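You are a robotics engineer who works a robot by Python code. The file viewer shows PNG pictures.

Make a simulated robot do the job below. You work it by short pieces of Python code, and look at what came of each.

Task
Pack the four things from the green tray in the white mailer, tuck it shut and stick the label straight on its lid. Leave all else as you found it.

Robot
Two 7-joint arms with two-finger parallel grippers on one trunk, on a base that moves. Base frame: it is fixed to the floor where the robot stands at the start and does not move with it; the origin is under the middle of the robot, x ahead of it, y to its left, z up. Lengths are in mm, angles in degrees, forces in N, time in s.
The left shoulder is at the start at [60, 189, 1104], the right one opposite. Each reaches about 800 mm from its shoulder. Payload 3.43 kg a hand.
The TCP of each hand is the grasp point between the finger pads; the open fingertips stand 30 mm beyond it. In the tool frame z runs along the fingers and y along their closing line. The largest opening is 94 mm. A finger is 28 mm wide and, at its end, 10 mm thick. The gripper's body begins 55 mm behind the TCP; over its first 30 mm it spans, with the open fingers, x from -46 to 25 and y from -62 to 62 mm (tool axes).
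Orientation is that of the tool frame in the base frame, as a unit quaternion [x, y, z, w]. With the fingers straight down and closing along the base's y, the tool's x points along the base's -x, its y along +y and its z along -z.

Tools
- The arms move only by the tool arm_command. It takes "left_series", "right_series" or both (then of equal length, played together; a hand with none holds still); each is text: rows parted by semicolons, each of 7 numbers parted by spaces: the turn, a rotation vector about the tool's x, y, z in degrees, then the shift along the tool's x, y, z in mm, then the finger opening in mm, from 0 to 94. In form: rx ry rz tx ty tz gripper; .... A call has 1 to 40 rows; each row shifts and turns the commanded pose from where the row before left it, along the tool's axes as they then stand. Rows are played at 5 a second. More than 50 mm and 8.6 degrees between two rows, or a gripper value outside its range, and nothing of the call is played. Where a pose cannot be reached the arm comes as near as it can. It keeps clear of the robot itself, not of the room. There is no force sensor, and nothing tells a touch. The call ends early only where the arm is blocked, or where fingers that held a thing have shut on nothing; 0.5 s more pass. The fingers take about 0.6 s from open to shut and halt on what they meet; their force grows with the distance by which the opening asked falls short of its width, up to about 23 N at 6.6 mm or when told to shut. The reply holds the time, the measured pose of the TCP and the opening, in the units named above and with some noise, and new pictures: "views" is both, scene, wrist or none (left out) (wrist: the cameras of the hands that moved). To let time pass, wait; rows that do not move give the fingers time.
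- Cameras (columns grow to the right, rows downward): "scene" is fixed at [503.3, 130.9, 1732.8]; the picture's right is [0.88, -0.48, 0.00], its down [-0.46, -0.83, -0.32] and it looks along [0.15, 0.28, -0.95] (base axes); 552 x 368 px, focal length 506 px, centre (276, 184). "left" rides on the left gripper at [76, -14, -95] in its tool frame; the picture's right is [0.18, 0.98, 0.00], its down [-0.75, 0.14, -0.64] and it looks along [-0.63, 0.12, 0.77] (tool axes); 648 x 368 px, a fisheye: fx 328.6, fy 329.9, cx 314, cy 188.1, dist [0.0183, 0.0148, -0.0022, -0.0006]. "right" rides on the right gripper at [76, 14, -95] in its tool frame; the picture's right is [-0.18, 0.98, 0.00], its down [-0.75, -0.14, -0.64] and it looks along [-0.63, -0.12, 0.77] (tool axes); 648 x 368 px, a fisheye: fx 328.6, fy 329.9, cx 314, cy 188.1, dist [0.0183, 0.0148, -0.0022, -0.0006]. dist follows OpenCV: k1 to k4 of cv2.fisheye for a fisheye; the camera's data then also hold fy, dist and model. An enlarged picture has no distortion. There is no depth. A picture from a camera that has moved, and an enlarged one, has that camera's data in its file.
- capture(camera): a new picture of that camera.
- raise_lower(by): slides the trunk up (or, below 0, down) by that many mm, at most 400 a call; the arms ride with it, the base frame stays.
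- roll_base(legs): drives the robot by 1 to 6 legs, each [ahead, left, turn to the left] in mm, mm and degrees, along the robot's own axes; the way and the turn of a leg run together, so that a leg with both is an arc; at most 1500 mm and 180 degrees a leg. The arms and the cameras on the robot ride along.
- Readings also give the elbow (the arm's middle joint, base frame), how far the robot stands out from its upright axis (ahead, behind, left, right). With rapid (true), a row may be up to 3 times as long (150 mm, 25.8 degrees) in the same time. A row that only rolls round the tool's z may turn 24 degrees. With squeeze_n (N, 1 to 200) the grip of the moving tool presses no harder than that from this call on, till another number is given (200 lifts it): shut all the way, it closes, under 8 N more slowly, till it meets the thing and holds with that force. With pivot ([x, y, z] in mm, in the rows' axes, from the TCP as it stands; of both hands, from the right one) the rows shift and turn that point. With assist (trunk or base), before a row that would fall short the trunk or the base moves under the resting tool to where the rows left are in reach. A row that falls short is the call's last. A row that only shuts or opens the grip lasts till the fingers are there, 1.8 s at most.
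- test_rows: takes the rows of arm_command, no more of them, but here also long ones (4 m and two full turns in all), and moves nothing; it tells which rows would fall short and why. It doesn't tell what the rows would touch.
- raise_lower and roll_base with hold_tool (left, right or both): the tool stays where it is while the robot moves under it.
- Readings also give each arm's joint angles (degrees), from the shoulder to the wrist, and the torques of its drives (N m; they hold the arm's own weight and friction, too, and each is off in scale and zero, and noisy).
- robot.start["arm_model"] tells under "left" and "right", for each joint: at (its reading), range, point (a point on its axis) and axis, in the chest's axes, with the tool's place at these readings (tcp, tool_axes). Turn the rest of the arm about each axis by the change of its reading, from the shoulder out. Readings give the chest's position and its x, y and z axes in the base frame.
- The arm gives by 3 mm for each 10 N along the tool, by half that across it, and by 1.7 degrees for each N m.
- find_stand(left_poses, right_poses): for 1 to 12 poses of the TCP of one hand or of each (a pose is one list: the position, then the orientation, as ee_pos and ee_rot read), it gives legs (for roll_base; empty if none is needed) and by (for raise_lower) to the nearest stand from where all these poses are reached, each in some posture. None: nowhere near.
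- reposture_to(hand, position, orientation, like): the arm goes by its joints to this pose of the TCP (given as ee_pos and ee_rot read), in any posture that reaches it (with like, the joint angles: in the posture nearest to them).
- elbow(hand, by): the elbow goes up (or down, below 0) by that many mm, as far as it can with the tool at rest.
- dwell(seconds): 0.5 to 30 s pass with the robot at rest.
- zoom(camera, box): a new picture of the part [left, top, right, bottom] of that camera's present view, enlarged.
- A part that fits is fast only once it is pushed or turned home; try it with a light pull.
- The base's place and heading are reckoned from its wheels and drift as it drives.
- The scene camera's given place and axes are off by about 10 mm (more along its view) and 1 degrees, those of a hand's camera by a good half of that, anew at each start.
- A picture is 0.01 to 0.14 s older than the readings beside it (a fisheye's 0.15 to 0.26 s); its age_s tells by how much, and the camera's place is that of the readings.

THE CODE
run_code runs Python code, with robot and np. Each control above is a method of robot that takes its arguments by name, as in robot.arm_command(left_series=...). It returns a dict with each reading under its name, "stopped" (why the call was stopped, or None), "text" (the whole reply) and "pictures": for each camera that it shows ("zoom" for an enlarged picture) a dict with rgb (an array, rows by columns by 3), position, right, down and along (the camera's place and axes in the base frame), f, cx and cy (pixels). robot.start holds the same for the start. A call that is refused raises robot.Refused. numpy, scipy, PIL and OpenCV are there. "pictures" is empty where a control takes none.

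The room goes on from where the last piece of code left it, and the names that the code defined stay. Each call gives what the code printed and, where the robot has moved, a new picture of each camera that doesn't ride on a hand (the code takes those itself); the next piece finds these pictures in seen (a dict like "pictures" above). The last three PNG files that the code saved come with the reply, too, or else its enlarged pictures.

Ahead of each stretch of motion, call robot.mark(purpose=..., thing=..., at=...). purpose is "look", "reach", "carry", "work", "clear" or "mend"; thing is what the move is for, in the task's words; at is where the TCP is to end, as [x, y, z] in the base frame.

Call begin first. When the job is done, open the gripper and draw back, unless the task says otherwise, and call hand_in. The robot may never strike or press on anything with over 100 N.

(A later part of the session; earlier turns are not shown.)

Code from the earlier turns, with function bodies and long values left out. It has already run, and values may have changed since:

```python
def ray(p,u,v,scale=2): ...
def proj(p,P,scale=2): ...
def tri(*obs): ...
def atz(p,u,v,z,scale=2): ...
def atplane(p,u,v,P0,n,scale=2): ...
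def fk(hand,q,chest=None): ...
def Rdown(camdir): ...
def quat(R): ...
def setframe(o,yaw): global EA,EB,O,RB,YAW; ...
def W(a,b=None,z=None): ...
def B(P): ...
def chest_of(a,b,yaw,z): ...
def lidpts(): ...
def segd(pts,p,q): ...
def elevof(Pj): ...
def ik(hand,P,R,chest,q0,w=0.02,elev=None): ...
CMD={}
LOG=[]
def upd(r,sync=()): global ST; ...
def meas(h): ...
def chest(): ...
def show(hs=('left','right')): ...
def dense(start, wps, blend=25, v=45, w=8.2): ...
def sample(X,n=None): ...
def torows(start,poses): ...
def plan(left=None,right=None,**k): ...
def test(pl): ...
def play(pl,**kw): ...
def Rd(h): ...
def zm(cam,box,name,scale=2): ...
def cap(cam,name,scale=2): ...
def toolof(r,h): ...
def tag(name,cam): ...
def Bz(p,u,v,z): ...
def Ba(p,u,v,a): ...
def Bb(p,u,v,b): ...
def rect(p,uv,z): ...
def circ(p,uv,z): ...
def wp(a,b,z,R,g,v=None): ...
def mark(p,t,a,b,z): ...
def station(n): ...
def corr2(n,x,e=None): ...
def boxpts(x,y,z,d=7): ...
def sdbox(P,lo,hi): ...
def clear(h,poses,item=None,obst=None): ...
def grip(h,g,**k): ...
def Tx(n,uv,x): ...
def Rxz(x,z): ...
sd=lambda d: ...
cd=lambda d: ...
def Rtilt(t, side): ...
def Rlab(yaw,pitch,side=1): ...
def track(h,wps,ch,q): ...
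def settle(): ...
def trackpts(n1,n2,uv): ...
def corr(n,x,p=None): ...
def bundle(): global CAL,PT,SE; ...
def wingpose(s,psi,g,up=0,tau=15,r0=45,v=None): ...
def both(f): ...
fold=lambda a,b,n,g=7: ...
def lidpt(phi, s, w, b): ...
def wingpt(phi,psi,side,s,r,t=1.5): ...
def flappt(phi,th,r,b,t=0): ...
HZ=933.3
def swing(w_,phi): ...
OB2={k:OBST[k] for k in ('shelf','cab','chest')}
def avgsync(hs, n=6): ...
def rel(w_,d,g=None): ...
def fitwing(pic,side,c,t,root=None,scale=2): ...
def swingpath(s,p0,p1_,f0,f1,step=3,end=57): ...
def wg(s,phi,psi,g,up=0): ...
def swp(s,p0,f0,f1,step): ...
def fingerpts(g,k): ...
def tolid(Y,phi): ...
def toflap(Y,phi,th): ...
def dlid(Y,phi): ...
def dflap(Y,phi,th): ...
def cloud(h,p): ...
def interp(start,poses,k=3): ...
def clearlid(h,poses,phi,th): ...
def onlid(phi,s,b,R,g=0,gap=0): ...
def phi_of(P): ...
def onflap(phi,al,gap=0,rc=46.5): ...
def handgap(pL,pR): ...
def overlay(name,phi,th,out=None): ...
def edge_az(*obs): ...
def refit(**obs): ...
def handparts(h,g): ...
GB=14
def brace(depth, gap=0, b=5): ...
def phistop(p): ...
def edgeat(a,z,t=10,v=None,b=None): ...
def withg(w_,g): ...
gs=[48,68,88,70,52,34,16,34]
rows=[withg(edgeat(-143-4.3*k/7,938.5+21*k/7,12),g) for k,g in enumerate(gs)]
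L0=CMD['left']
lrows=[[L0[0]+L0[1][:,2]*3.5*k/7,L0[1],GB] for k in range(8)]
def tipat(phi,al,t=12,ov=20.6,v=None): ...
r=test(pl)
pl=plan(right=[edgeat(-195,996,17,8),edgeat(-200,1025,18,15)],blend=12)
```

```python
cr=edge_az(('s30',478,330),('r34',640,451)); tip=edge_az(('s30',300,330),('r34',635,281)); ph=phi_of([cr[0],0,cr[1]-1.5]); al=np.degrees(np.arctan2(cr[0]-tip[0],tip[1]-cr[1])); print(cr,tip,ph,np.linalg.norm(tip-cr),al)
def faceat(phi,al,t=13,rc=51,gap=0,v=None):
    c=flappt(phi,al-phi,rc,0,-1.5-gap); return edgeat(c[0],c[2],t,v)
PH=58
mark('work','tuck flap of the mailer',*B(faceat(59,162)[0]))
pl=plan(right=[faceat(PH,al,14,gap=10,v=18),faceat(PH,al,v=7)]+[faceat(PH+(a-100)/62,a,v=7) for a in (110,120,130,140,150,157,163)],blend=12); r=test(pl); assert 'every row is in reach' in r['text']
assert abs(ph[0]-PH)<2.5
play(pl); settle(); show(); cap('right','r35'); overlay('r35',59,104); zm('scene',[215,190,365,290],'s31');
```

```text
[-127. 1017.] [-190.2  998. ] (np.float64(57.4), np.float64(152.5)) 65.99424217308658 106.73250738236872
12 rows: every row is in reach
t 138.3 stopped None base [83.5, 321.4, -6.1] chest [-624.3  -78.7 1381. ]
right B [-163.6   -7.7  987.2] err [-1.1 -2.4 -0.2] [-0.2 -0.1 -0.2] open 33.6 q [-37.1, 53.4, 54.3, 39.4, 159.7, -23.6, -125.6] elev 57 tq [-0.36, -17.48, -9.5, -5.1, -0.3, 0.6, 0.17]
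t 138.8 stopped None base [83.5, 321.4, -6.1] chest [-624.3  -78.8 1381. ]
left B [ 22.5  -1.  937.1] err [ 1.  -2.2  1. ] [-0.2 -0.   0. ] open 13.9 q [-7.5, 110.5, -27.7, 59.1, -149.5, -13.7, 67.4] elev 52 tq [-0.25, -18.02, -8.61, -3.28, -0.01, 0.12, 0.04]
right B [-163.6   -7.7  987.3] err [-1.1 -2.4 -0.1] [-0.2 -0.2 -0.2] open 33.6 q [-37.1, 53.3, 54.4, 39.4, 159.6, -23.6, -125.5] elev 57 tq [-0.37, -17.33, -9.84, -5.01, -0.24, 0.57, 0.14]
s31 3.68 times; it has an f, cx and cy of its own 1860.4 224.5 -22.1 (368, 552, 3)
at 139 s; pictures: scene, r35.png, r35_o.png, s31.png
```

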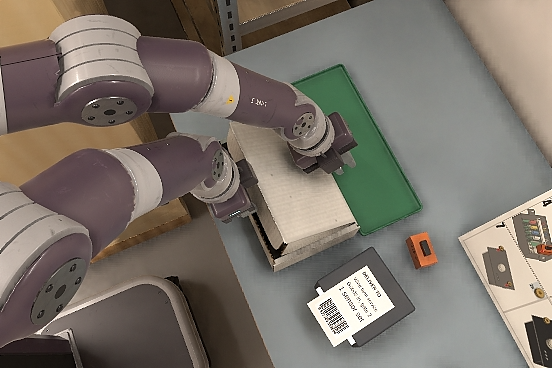

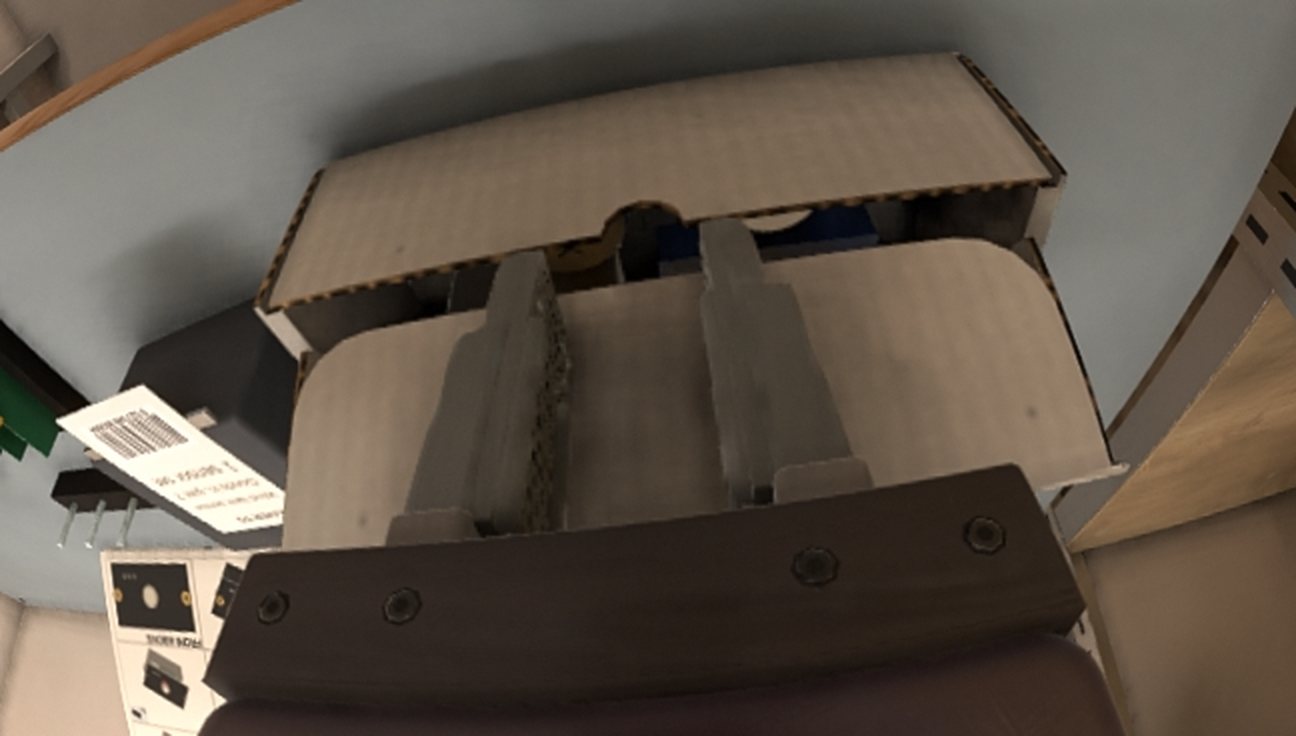

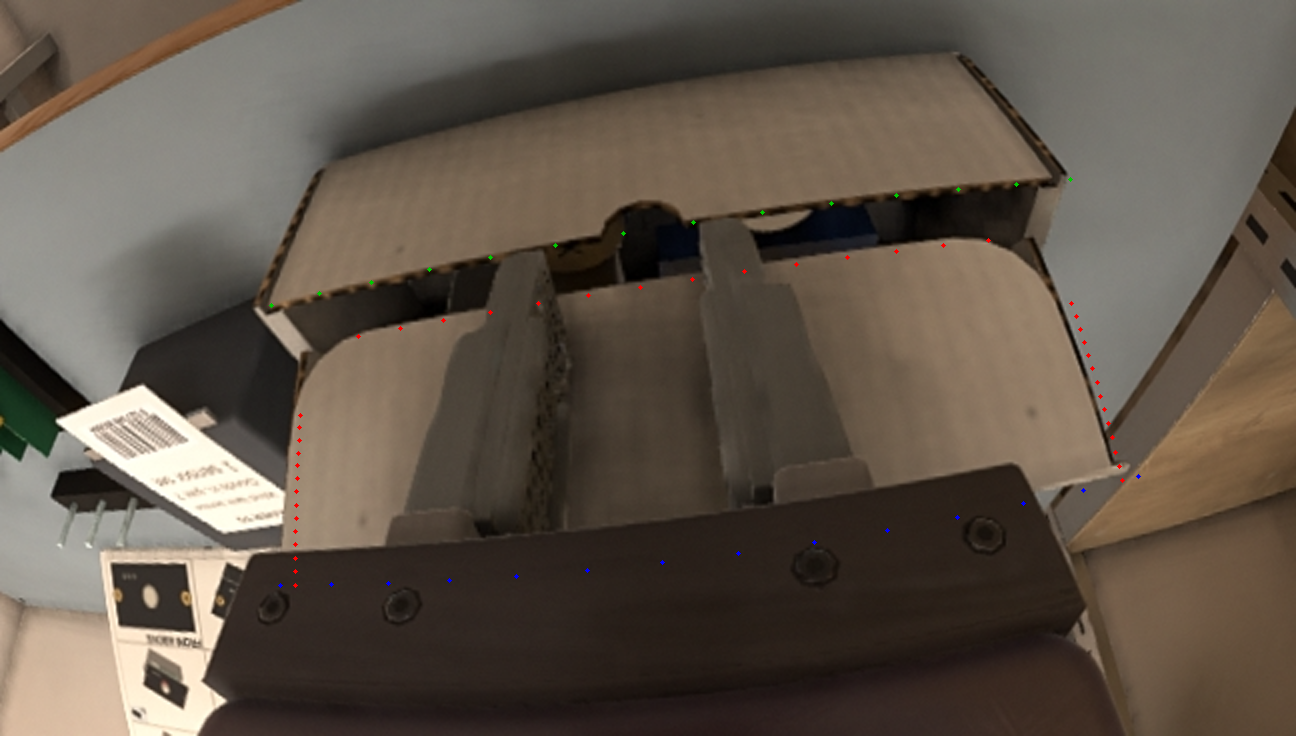

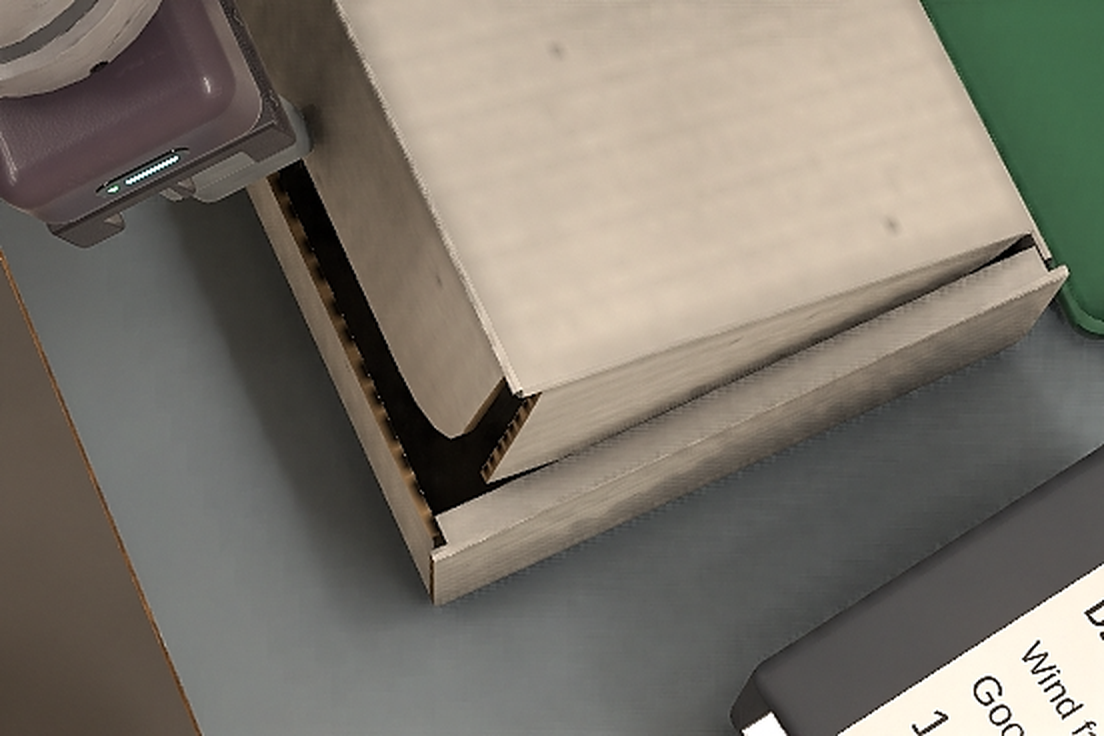

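```python
print(edge_az(('s31',360,290),('r35',635,281)))
pl=plan(right=[edgeat(-141.5,948,14,5),edgeat(-142.5,937,15,5)],blend=12); r=test(pl); assert 'every row is in reach' in r['text']
mark('work','tuck flap of the mailer',*B(pl['right'][-1][0]))
play(pl); settle(); cap('right','r36'); zm('scene',[215,190,365,290],'s32');
```

```text
[-144.5  943.1]
6 rows: every row is in reach
t 140.4 stopped None base [83.6, 321.4, -6.2] chest [-624.4  -78.9 1381.1]
right B [-162.9   -6.9  962.9] err [ 0.8 -1.6  0.5] [-0.1 -0.2 -0. ] open 33.7 q [-37.6, 57.7, 55.0, 35.6, 154.1, -21.5, -119.8] elev 58 tq [0.11, -15.98, -8.41, -3.54, -0.14, 0.24, 0.08]
s32 3.68 times; it has an f, cx and cy of its own 1860.4 224.5 -22.1 (368, 552, 3)
at 141 s; pictures: scene, r36.png, s32.png
```

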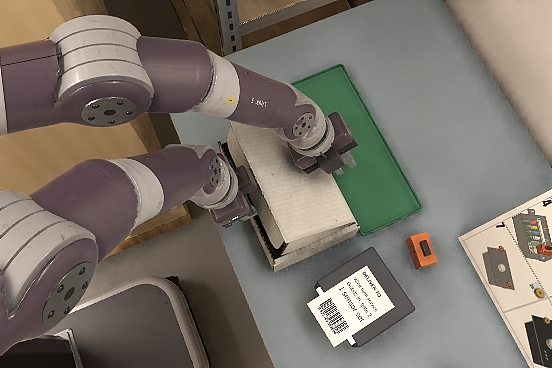

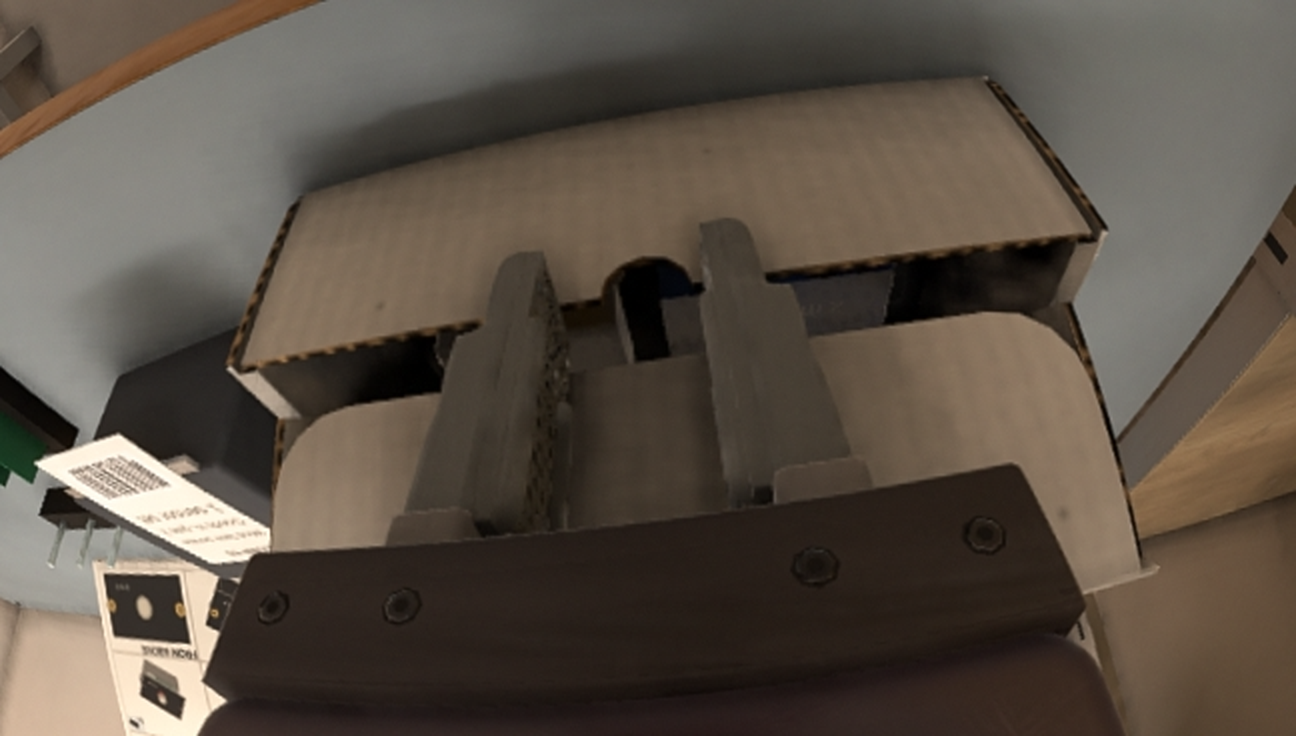

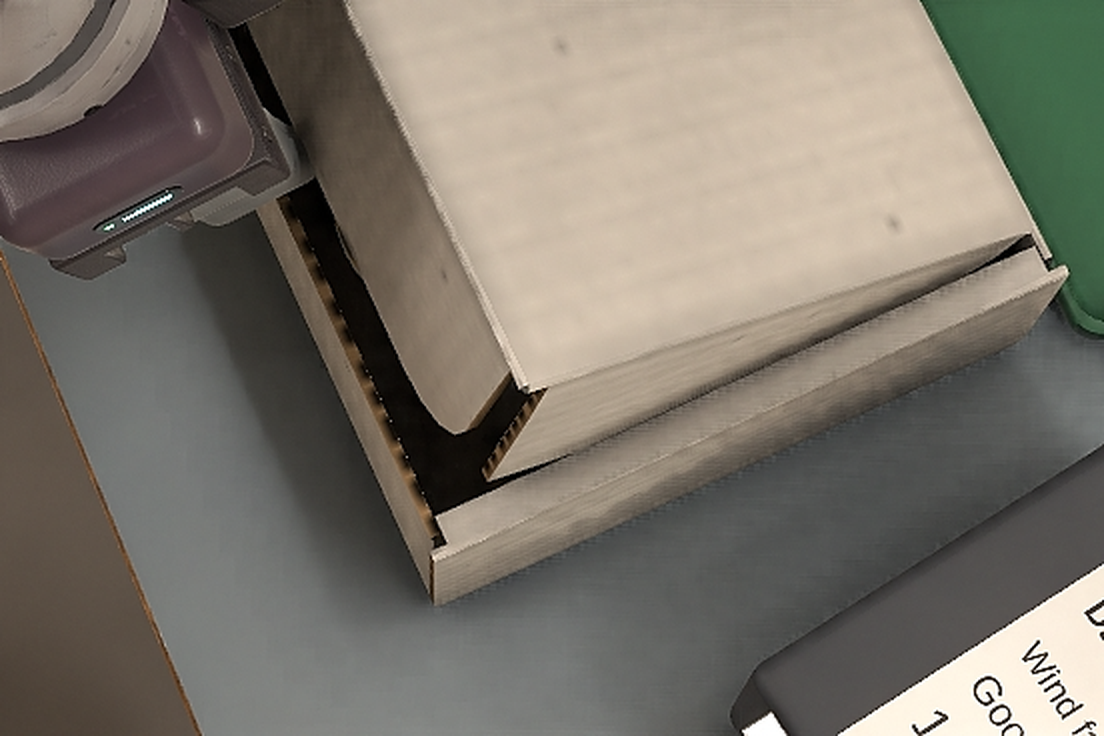

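```python
zm('right',[490,105,580,215],'r37'); zm('right',[105,170,185,260],'r38'); zm('scene',[265,235,325,275],'s33'); show(); print(Tx('r36',[(640,361)],-14))
```

```text
r37 4.31 times; it has an f, cx and cy of its own 1415.0 -835.3 481.6 (648, 648, 3)
r38 5.99 times; it has an f, cx and cy of its own 1968.0 1460.3 135.6 (648, 648, 3)
s33 9.20 times; it has an f, cx and cy of its own 4650.9 101.2 -469.2 (368, 552, 3)
t 140.9 stopped None base [83.5, 321.4, -6.1] chest [-624.4  -78.8 1381. ]
left B [ 22.5  -1.  937. ] err [ 1.  -2.2  0.9] [-0.4 -0.2  0.1] open 13.9 q [-7.5, 110.5, -27.6, 59.0, -149.5, -13.7, 67.5] elev 52 tq [-0.09, -17.87, -8.57, -3.22, -0.02, 0.06, 0.04]
right B [-162.8   -6.9  962.9] err [ 0.9 -1.6  0.5] [-0.2 -0.2  0.1] open 33.7 q [-37.6, 57.7, 55.0, 35.7, 154.2, -21.4, -120.0] elev 58 tq [-0.22, -15.73, -8.34, -3.82, -0.14, 0.31, 0.1]
[array([-14. ,  -0.6,  23.1])]
at 141 s; pictures: r37.png, r38.png, s33.png
```

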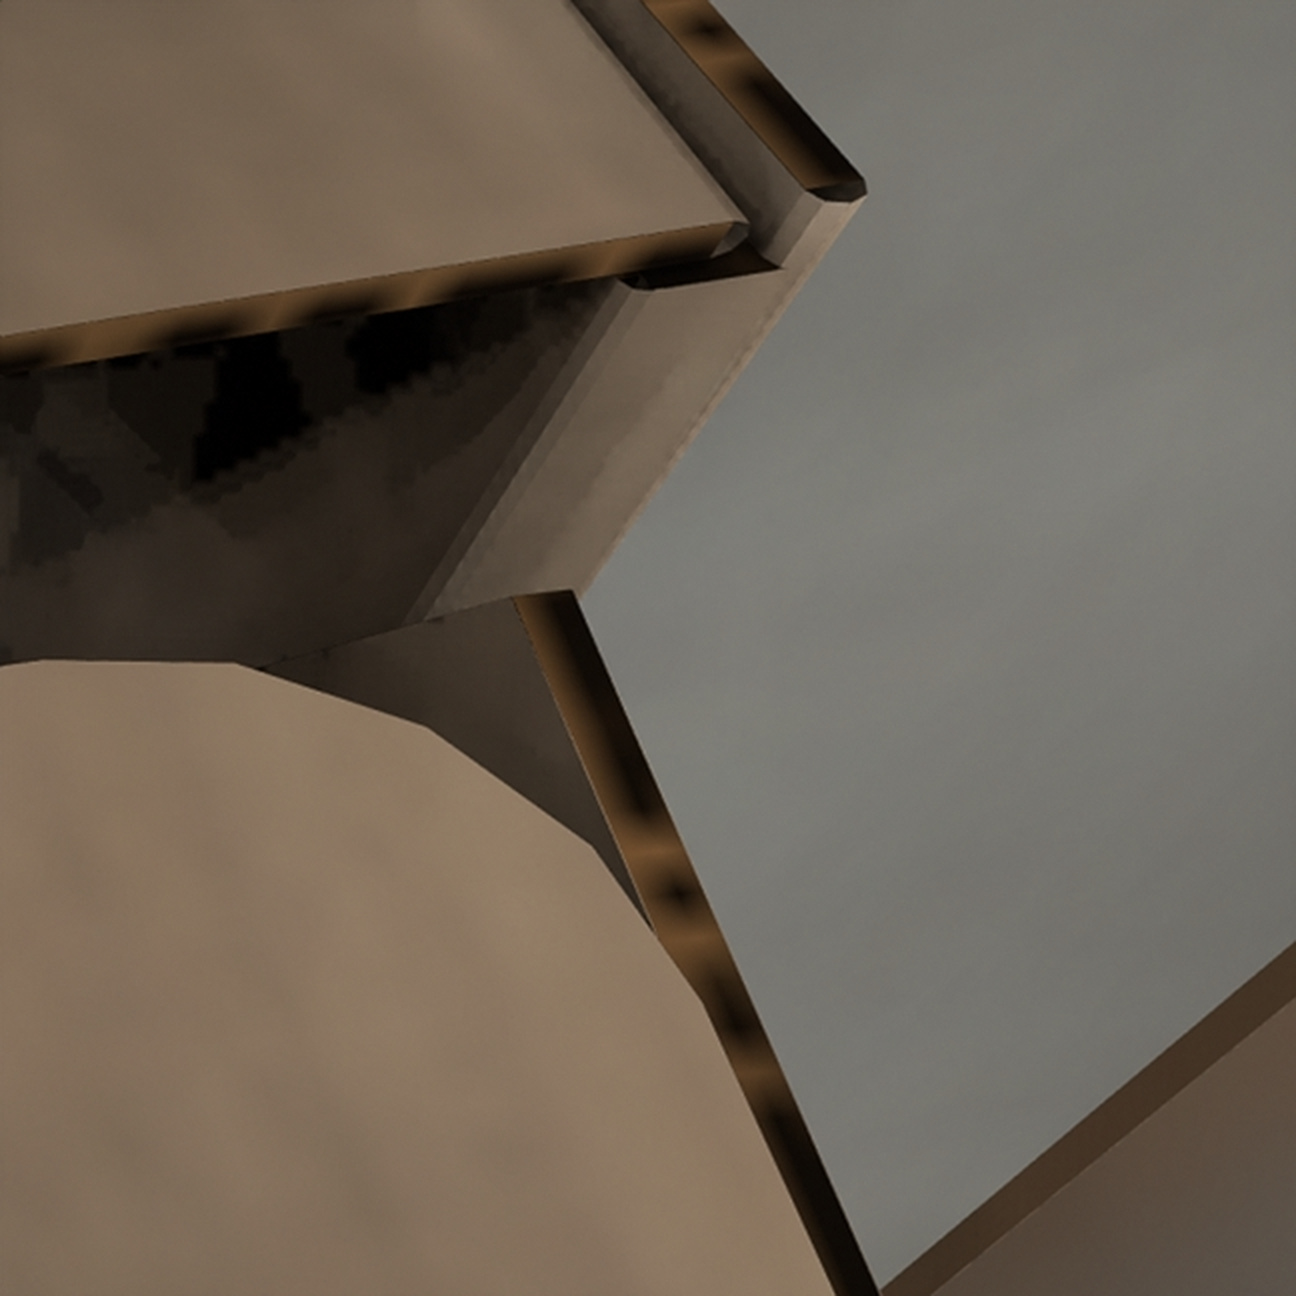

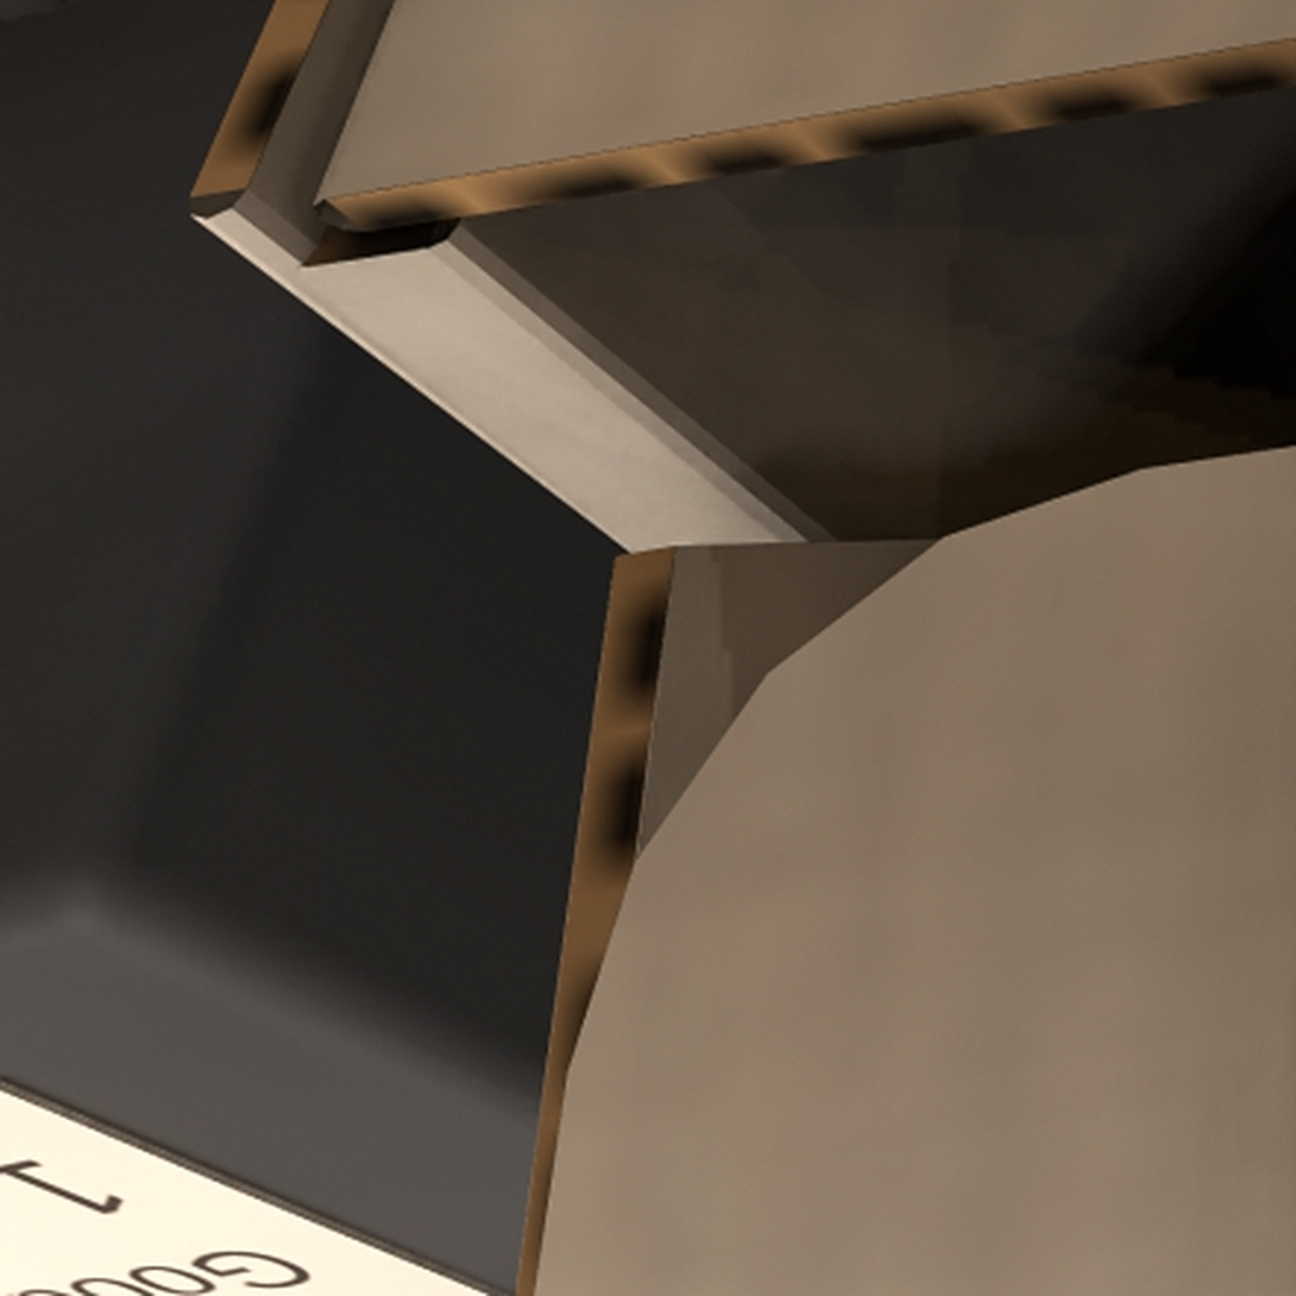

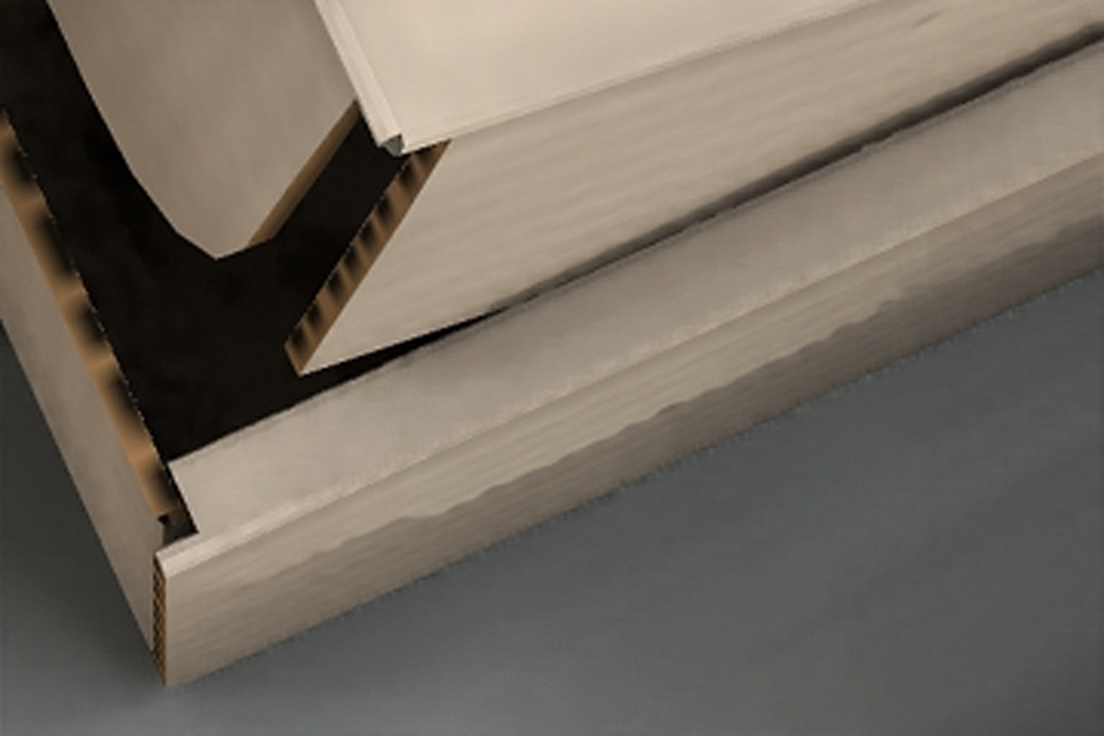

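```python
L0=list(CMD['left']); lrows=[[L0[0]+L0[1][:,2]*d,L0[1],GB] for d in (2,4.5,7,9,11,13,15,16.5,18)]
print([phistop(p) for p in lrows], handgap(lrows[-1],CMD['right'])); OB2['tray']=([12,-130,859],[142,215,870]); clear('left',lrows,obst=OB2)
r=test(dict(left=lrows)); assert 'every row is in reach' in r['text']
mark('work','mailer lid',*B(lrows[-1][0]))
play(dict(left=lrows)); settle(); show(); cap('right','r39'); zm('scene',[215,190,365,290],'s34');
```

```text
[np.float64(59.5), np.float64(61.0), np.float64(63.0), np.float64(65.0), np.float64(66.5), np.float64(68.5), np.float64(70.5), np.float64(72.0), np.float64(74.0)] 51.5
clear {'shelf': (np.float64(191.3), 'cam', 0), 'cab': (np.float64(284.3), 'cam', 0), 'chest': (np.float64(330.4), 'wrist', 0), 'wallL': (np.float64(33.8), 'cam', 8), 'wallR': (np.float64(87.3), 'blk', 8), 'front': (np.float64(107.8), 'body', 8), 'table': (np.float64(27.0), 'f-', 8), 'disp': (np.float64(126.6), 'blk', 8), 'label': (np.float64(176.9), 'blk', 8), 'tray': (np.float64(16.0), 'f-', 8), 'back': (np.float64(-1.5), 'f-', 8)}
9 rows: every row is in reach
t 143.0 stopped None base [83.5, 321.5, -6.1] chest [-626.2  -77.1 1382.8]
left B [ 28.4  -2.3 927.5] err [-0.6 -0.3  7.5] [ 0.3  1.  -0.3] open 14.2 q [-7.7, 113.1, -22.4, 45.5, -160.8, -19.8, 78.9] elev 46 tq [-1.2, -10.84, -3.94, -1.55, 0.25, 0.05, 0.23]
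t 143.5 stopped None base [83.5, 321.4, -6.1] chest [-626.2  -77.2 1382.8]
left B [ 28.4  -2.4 927.3] err [-0.6 -0.4  7.3] [ 0.3  1.  -0.3] open 14.2 q [-7.7, 113.1, -22.4, 45.4, -160.8, -19.9, 78.8] elev 46 tq [-1.03, -11.22, -4.01, -1.37, 0.41, 0.02, 0.19]
right B [-163.2   -6.9  962.9] err [ 0.5 -1.6  0.5] [-0.2 -0.2  0.1] open 33.7 q [-37.5, 58.0, 54.7, 35.6, 154.5, -21.5, -120.3] elev 58 tq [-0.46, -16.01, -8.27, -3.56, -0.17, 0.09, 0.09]
s34 3.68 times; it has an f, cx and cy of its own 1860.4 224.5 -22.1 (368, 552, 3)
at 144 s; pictures: scene, r39.png, s34.png
```

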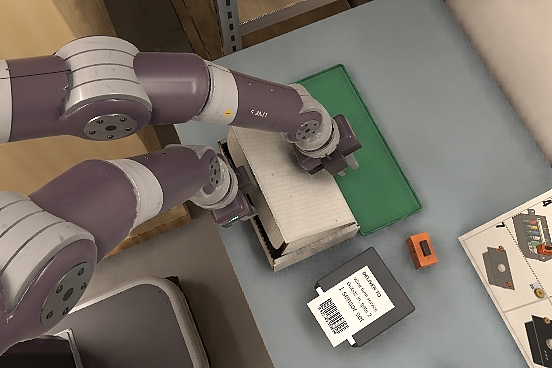

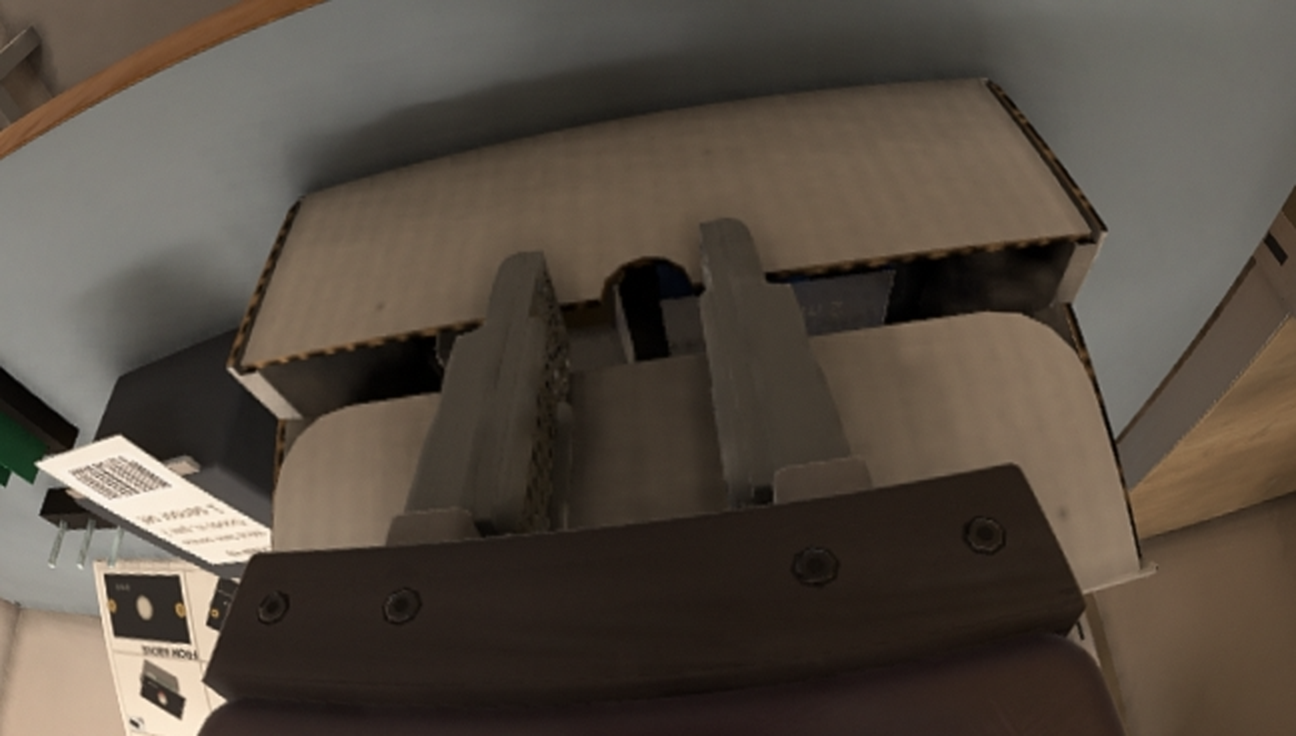

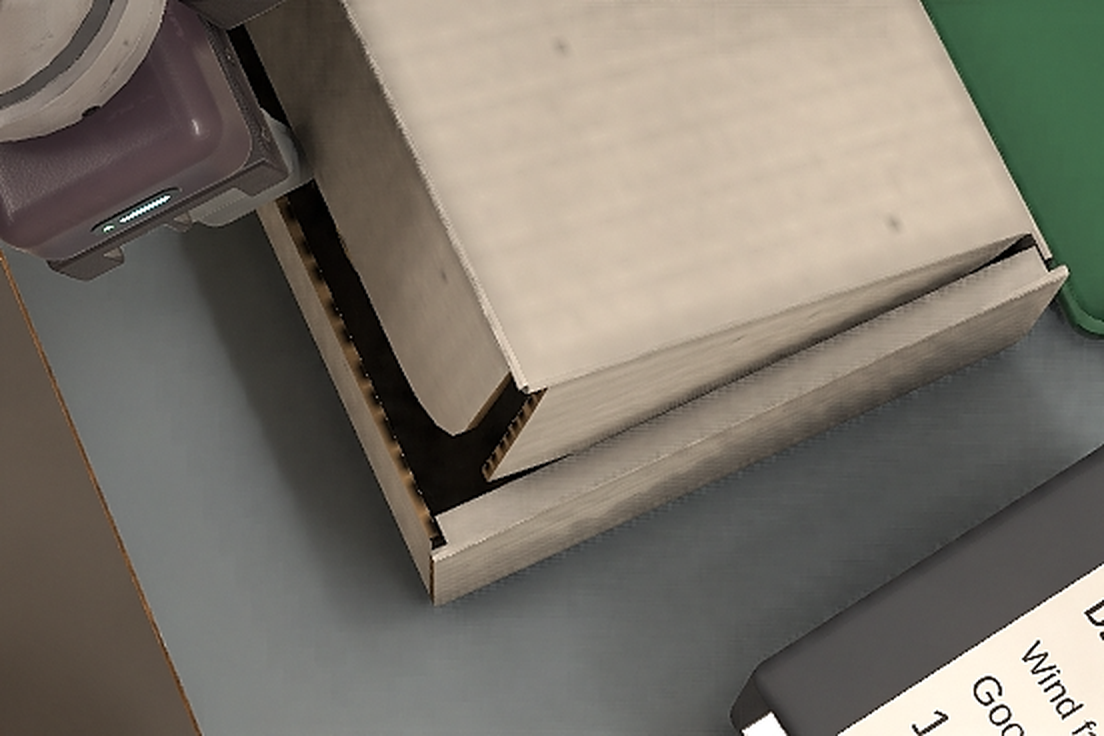

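```python
uv=[(380,306),(707,151),(605,298),(228,368),(1105,232),(1063,511),(1070,305),(278,420),(36,464),(118,436),(1155,570)]
print(trackpts('r36','r39',uv)-uv)
uv=[(561,47),(893,222),(443,273),(526,390),(488,480),(433,556),(1068,272)]
print(trackpts('s32','s34',uv)-uv); print(trackpts('s32','s31',uv)-uv)
cap('left','l49'); zm('left',[90,140,330,300],'l50'); zm('scene',[280,130,370,190],'s35');
for L_ in LOG[-9:]: print(L_['time'],L_['left_joint torques'],L_['right_joint torques'])
```

```text
[[-2.1000061   1.29998779]
 [ 8.         32.69999695]
 [ 0.          0.20001221]
 [ 0.69999695  0.79998779]
 [ 0.          1.19999695]
 [ 0.40002441  0.1000061 ]
 [-0.5         1.1000061 ]
 [ 0.5         0.5       ]
 [ 0.90000153  0.79998779]
 [ 0.5         0.8999939 ]
 [-1.19995117  0.20001221]]
[[-0.40002441  0.40000153]
 [ 0.20001221  0.1000061 ]
 [-0.3999939  -0.20001221]
 [-0.20001221  0.3999939 ]
 [ 0.20001221 -0.1000061 ]
 [-0.1000061   0.20001221]
 [ 0.09997559  0.1000061 ]]
[[-4.29998779  3.90000153]
 [-2.          1.5       ]
 [-5.5         5.20001221]
 [-5.79998779  4.79998779]
 [-1.3999939   1.20001221]
 [ 0.          0.        ]
 [-0.09997559  0.1000061 ]]
l50 2.23 times; it has an f, cx and cy of its own 732.2 610.8 234.9 (648, 648, 3)
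s35 6.13 times; it has an f, cx and cy of its own 3100.6 -24.5 331.2 (368, 552, 3)
132.3 [-0.31, -16.56, -7.26, -2.57, 0.16, 0.01, 0.11] [-0.98, -16.37, -8.22, -2.12, -0.01, -0.2, 0.08]
134.4 [-0.52, -17.44, -7.69, -2.68, 0.24, 0.06, 0.06] [-1.23, -14.33, -8.9, -2.68, 0.04, -0.11, 0.03]
134.9 [-0.6, -17.3, -7.66, -2.71, 0.15, 0.0, 0.08] [-1.22, -14.47, -8.51, -2.79, -0.02, -0.08, 0.08]
138.3 [-0.34, -17.83, -8.56, -3.66, -0.05, 0.11, 0.06] [-0.36, -17.48, -9.5, -5.1, -0.3, 0.6, 0.17]
138.8 [-0.25, -18.02, -8.61, -3.28, -0.01, 0.12, 0.04] [-0.37, -17.33, -9.84, -5.01, -0.24, 0.57, 0.14]
140.4 [-0.51, -18.08, -8.39, -3.37, -0.11, 0.04, 0.07] [0.11, -15.98, -8.41, -3.54, -0.14, 0.24, 0.08]
140.9 [-0.09, -17.87, -8.57, -3.22, -0.02, 0.06, 0.04] [-0.22, -15.73, -8.34, -3.82, -0.14, 0.31, 0.1]
143.0 [-1.2, -10.84, -3.94, -1.55, 0.25, 0.05, 0.23] [-0.55, -16.11, -7.87, -3.44, -0.17, 0.18, 0.06]
143.5 [-1.03, -11.22, -4.01, -1.37, 0.41, 0.02, 0.19] [-0.46, -16.01, -8.27, -3.56, -0.17, 0.09, 0.09]
at 144 s; pictures: l49.png, l50.png, s35.png
```

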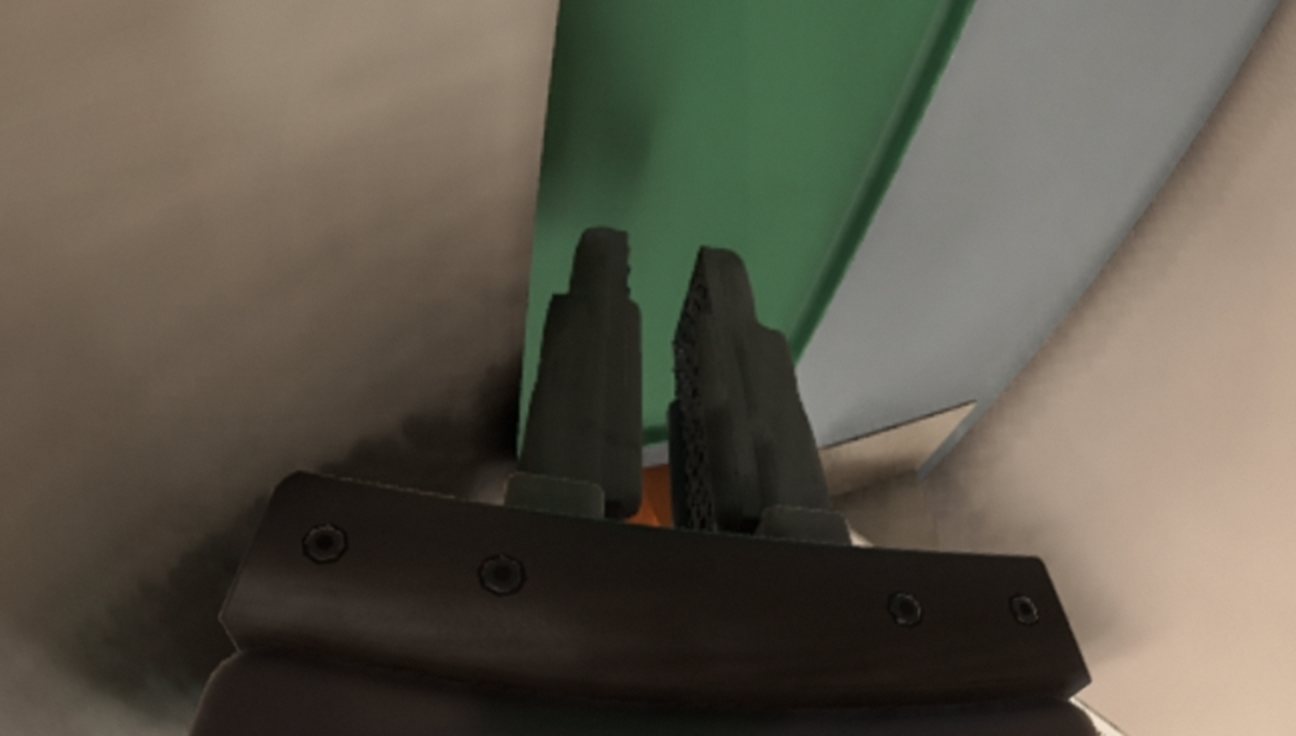

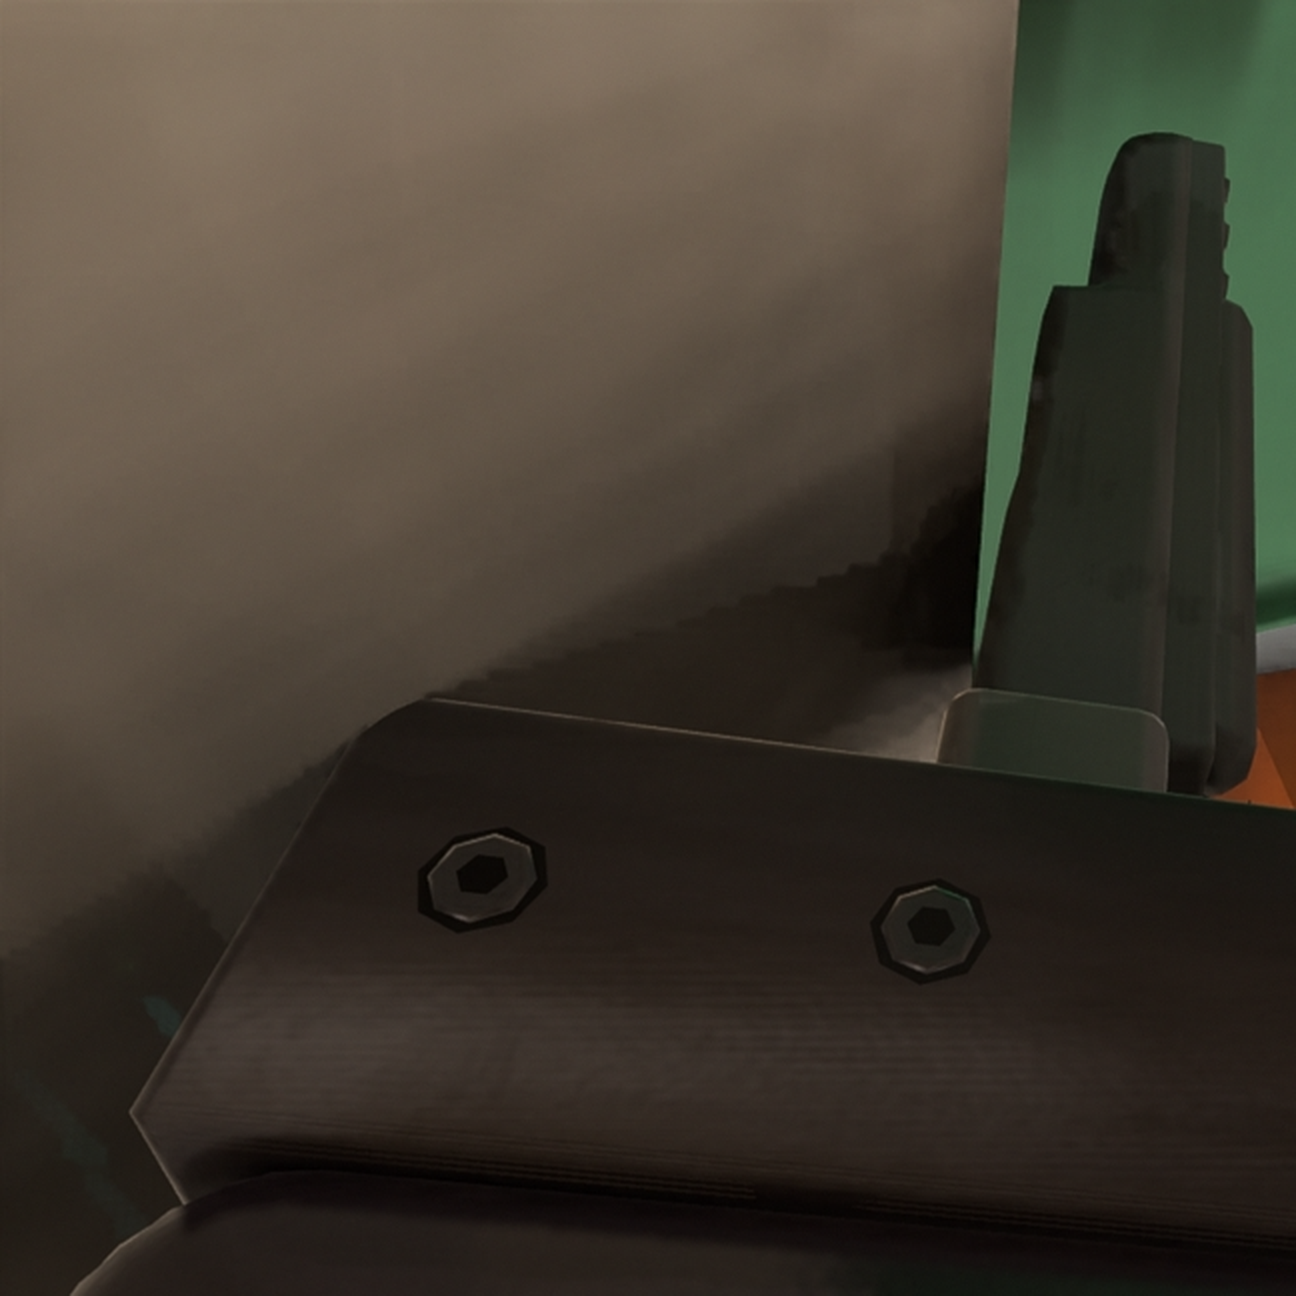

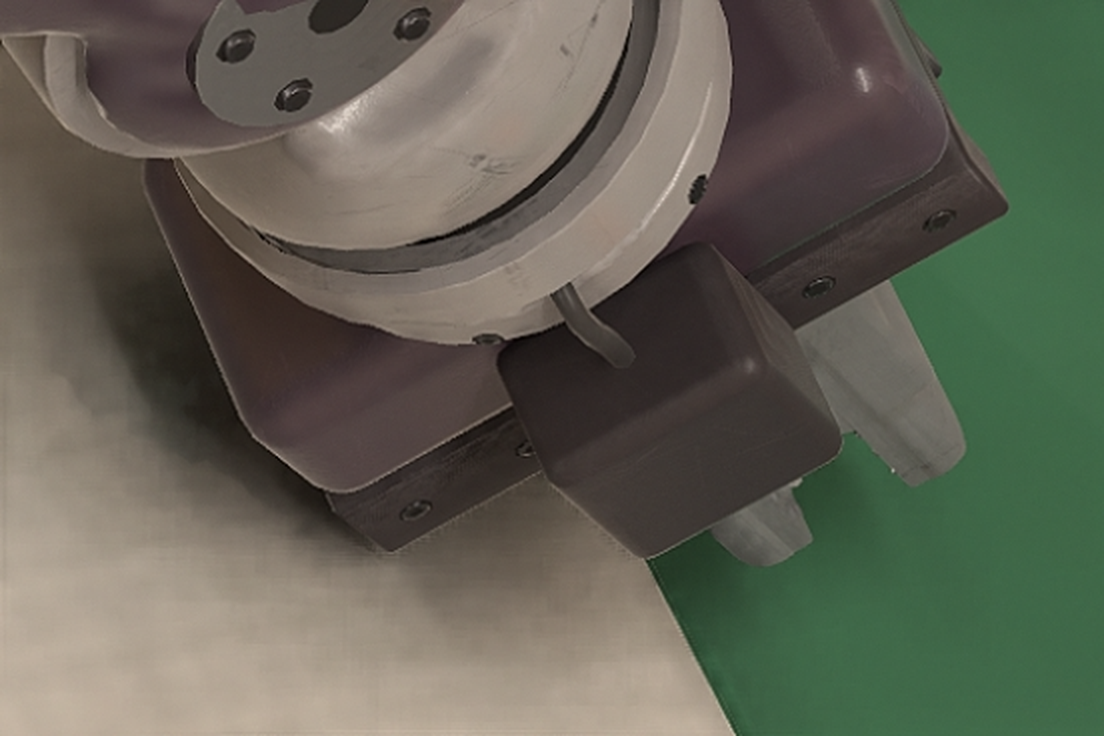

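```python
def force(h,L1,tq0,pt):
    ch=(np.array(L1['chest position'],float),np.array(L1['chest axes'],float).T); t,T,Pj,A=fk(h,L1[h+'_joint angles'],ch); c=t+T@np.array(pt)
    J=np.cross(A,(c-Pj)/1000); d=np.array(L1[h+'_joint torques'])-tq0; w=np.array([.5,.5,.8,1.5,4,4,4])
    F=np.linalg.lstsq(J*w[:,None],d*w,rcond=None)[0]; return (F@RB).round(1),(J@F-d).round(2),B(c)
LT={L_['time']:L_ for L_ in LOG}
t0=np.mean([LT[t]['left_joint torques'] for t in (138.8,140.4,140.9)],0)
for t in (143.0,143.5,128.7):
    F,res,c=force('left',LT[t],t0,[25,-45,-54]); print(t,F,res,c,'moment',round(-((c[2]-HZ)*F[0]-(c[0]-1.5)*F[2])/1000,2))
for L_ in LOG:
    if L_['time']>108: print(L_['time'],np.array(L_['right_joint angles']).round(),L_['right_joint torques'])
```

```text
143.0 [  2.5  -3.3 -13.6] [-0.66 -1.08 -0.32  0.47 -0.    0.06 -0.05] [-32.4  32.6 955.3] moment 0.41
143.5 [  2.3  -4.  -13.6] [-1.21 -0.68 -0.23  0.32 -0.1   0.05  0.02] [-32.   32.5 955.7] moment 0.4
128.7 [ -3.2  -0.8 -10.4] [-0.62  0.21 -0.35  0.13 -0.02  0.01 -0.06] [-39.7  34.7 970.2] moment 0.55
108.5 [-42.  49.  16.  98.  97. -14. -57.] [-0.93, -15.99, -8.08, -2.89, -0.1, -0.13, 0.12]
109.0 [-42.  48.  16.  98.  96. -14. -57.] [-1.21, -15.85, -8.1, -2.6, -0.08, -0.23, 0.11]
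111.4 [-41.  55.  29.  82.  82. -13. -42.] [-0.83, -15.94, -7.8, -2.23, -0.06, -0.43, 0.08]
111.9 [-41.  55.  29.  82.  81. -13. -42.] [-1.43, -15.47, -7.88, -2.22, -0.01, -0.35, 0.1]
114.5 [-41.  55.  29.  82.  81. -13. -42.] [-1.24, -15.3, -7.95, -2.1, 0.0, -0.33, 0.07]
116.0 [-41.  77.  -2.  93. 117.  -8. -77.] [-1.22, -16.77, -7.33, -1.75, -0.05, -0.12, 0.12]
116.5 [-41.  77.  -2.  93. 117.  -8. -76.] [-1.02, -16.36, -7.54, -1.71, 0.02, -0.08, 0.06]
118.6 [-41.  87.  -2.  83. 116.  -8. -76.] [-0.51, -14.73, -6.7, -2.5, -0.09, 0.1, 0.1]
119.2 [-41.  87.  -2.  83. 116.  -8. -76.] [-0.45, -17.39, -8.5, -2.7, 0.08, -0.13, 0.11]
120.5 [-42.  86.   0.  82. 113.  -8. -72.] [-1.21, -17.52, -7.9, -2.29, 0.01, -0.23, 0.06]
121.1 [-42.  86.   0.  82. 113.  -8. -72.] [-0.98, -16.91, -7.91, -2.23, 0.02, -0.18, 0.1]
123.6 [ -38.   86.  -10.   87.  145.  -11. -108.] [0.12, -18.43, -9.11, -3.12, -0.05, 0.09, 0.03]
124.1 [ -38.   86.  -10.   87.  144.  -11. -108.] [0.09, -18.32, -9.13, -3.49, -0.14, 0.05, 0.05]
125.9 [ -37.   85.  -11.   86.  144.  -13. -109.] [-0.17, -19.63, -9.57, -3.41, -0.22, 0.31, 0.04]
126.4 [ -37.   85.  -11.   86.  144.  -13. -109.] [-0.27, -19.08, -9.86, -3.96, -0.2, 0.24, 0.06]
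128.7 [ -37.   81.  -10.   89.  145.  -13. -110.] [0.08, -20.65, -11.2, -4.96, -0.15, 0.34, 0.07]
129.2 [ -37.   81.  -10.   89.  145.  -13. -110.] [0.05, -20.65, -11.08, -4.94, -0.16, 0.38, 0.11]
131.8 [-41.  63.  15.  87. 107. -11. -68.] [-1.06, -16.83, -8.25, -2.68, -0.06, -0.17, 0.07]
132.3 [-41.  63.  15.  87. 108. -11. -68.] [-0.98, -16.37, -8.22, -2.12, -0.01, -0.2, 0.08]
134.4 [-44.  40.  46.  75. 118. -14. -76.] [-1.23, -14.33, -8.9, -2.68, 0.04, -0.11, 0.03]
134.9 [-44.  39.  46.  75. 118. -14. -76.] [-1.22, -14.47, -8.51, -2.79, -0.02, -0.08, 0.08]
138.3 [ -37.   53.   54.   39.  160.  -24. -126.] [-0.36, -17.48, -9.5, -5.1, -0.3, 0.6, 0.17]
138.8 [ -37.   53.   54.   39.  160.  -24. -126.] [-0.37, -17.33, -9.84, -5.01, -0.24, 0.57, 0.14]
140.4 [ -38.   58.   55.   36.  154.  -22. -120.] [0.11, -15.98, -8.41, -3.54, -0.14, 0.24, 0.08]
140.9 [ -38.   58.   55.   36.  154.  -21. -120.] [-0.22, -15.73, -8.34, -3.82, -0.14, 0.31, 0.1]
143.0 [ -38.   58.   55.   36.  154.  -22. -120.] [-0.55, -16.11, -7.87, -3.44, -0.17, 0.18, 0.06]
143.5 [ -38.   58.   55.   36.  154.  -22. -120.] [-0.46, -16.01, -8.27, -3.56, -0.17, 0.09, 0.09]
at 144 s; pictures: none, as the robot has not moved
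```

```python
L1=list(CMD['left'])
def lpush(k,g=GB): return rel(swing([L1[0],L1[1],g],12*k),[-2.0*k,0,-1.5*k])
cpt=lambda p:B(p[0]+p[1]@np.array([25,-45,-54]))
print([(cpt(lpush(k)),handgap(lpush(k),CMD['right'])) for k in (0,.5,1,1.3)])
test(dict(left=[lpush(k) for k in np.arange(.1,1.31,.1)]));
```

```text
[(array([-32.2,  32.5, 945.3]), np.float64(51.5)), (array([-34.2,  32.5, 941. ]), np.float64(30.8)), (array([-35.9,  32.5, 936.5]), np.float64(10.7)), (array([-36.7,  32.5, 933.9]), np.float64(3.4))]
13 rows: every row is in reach
at 144 s; pictures: scene
```

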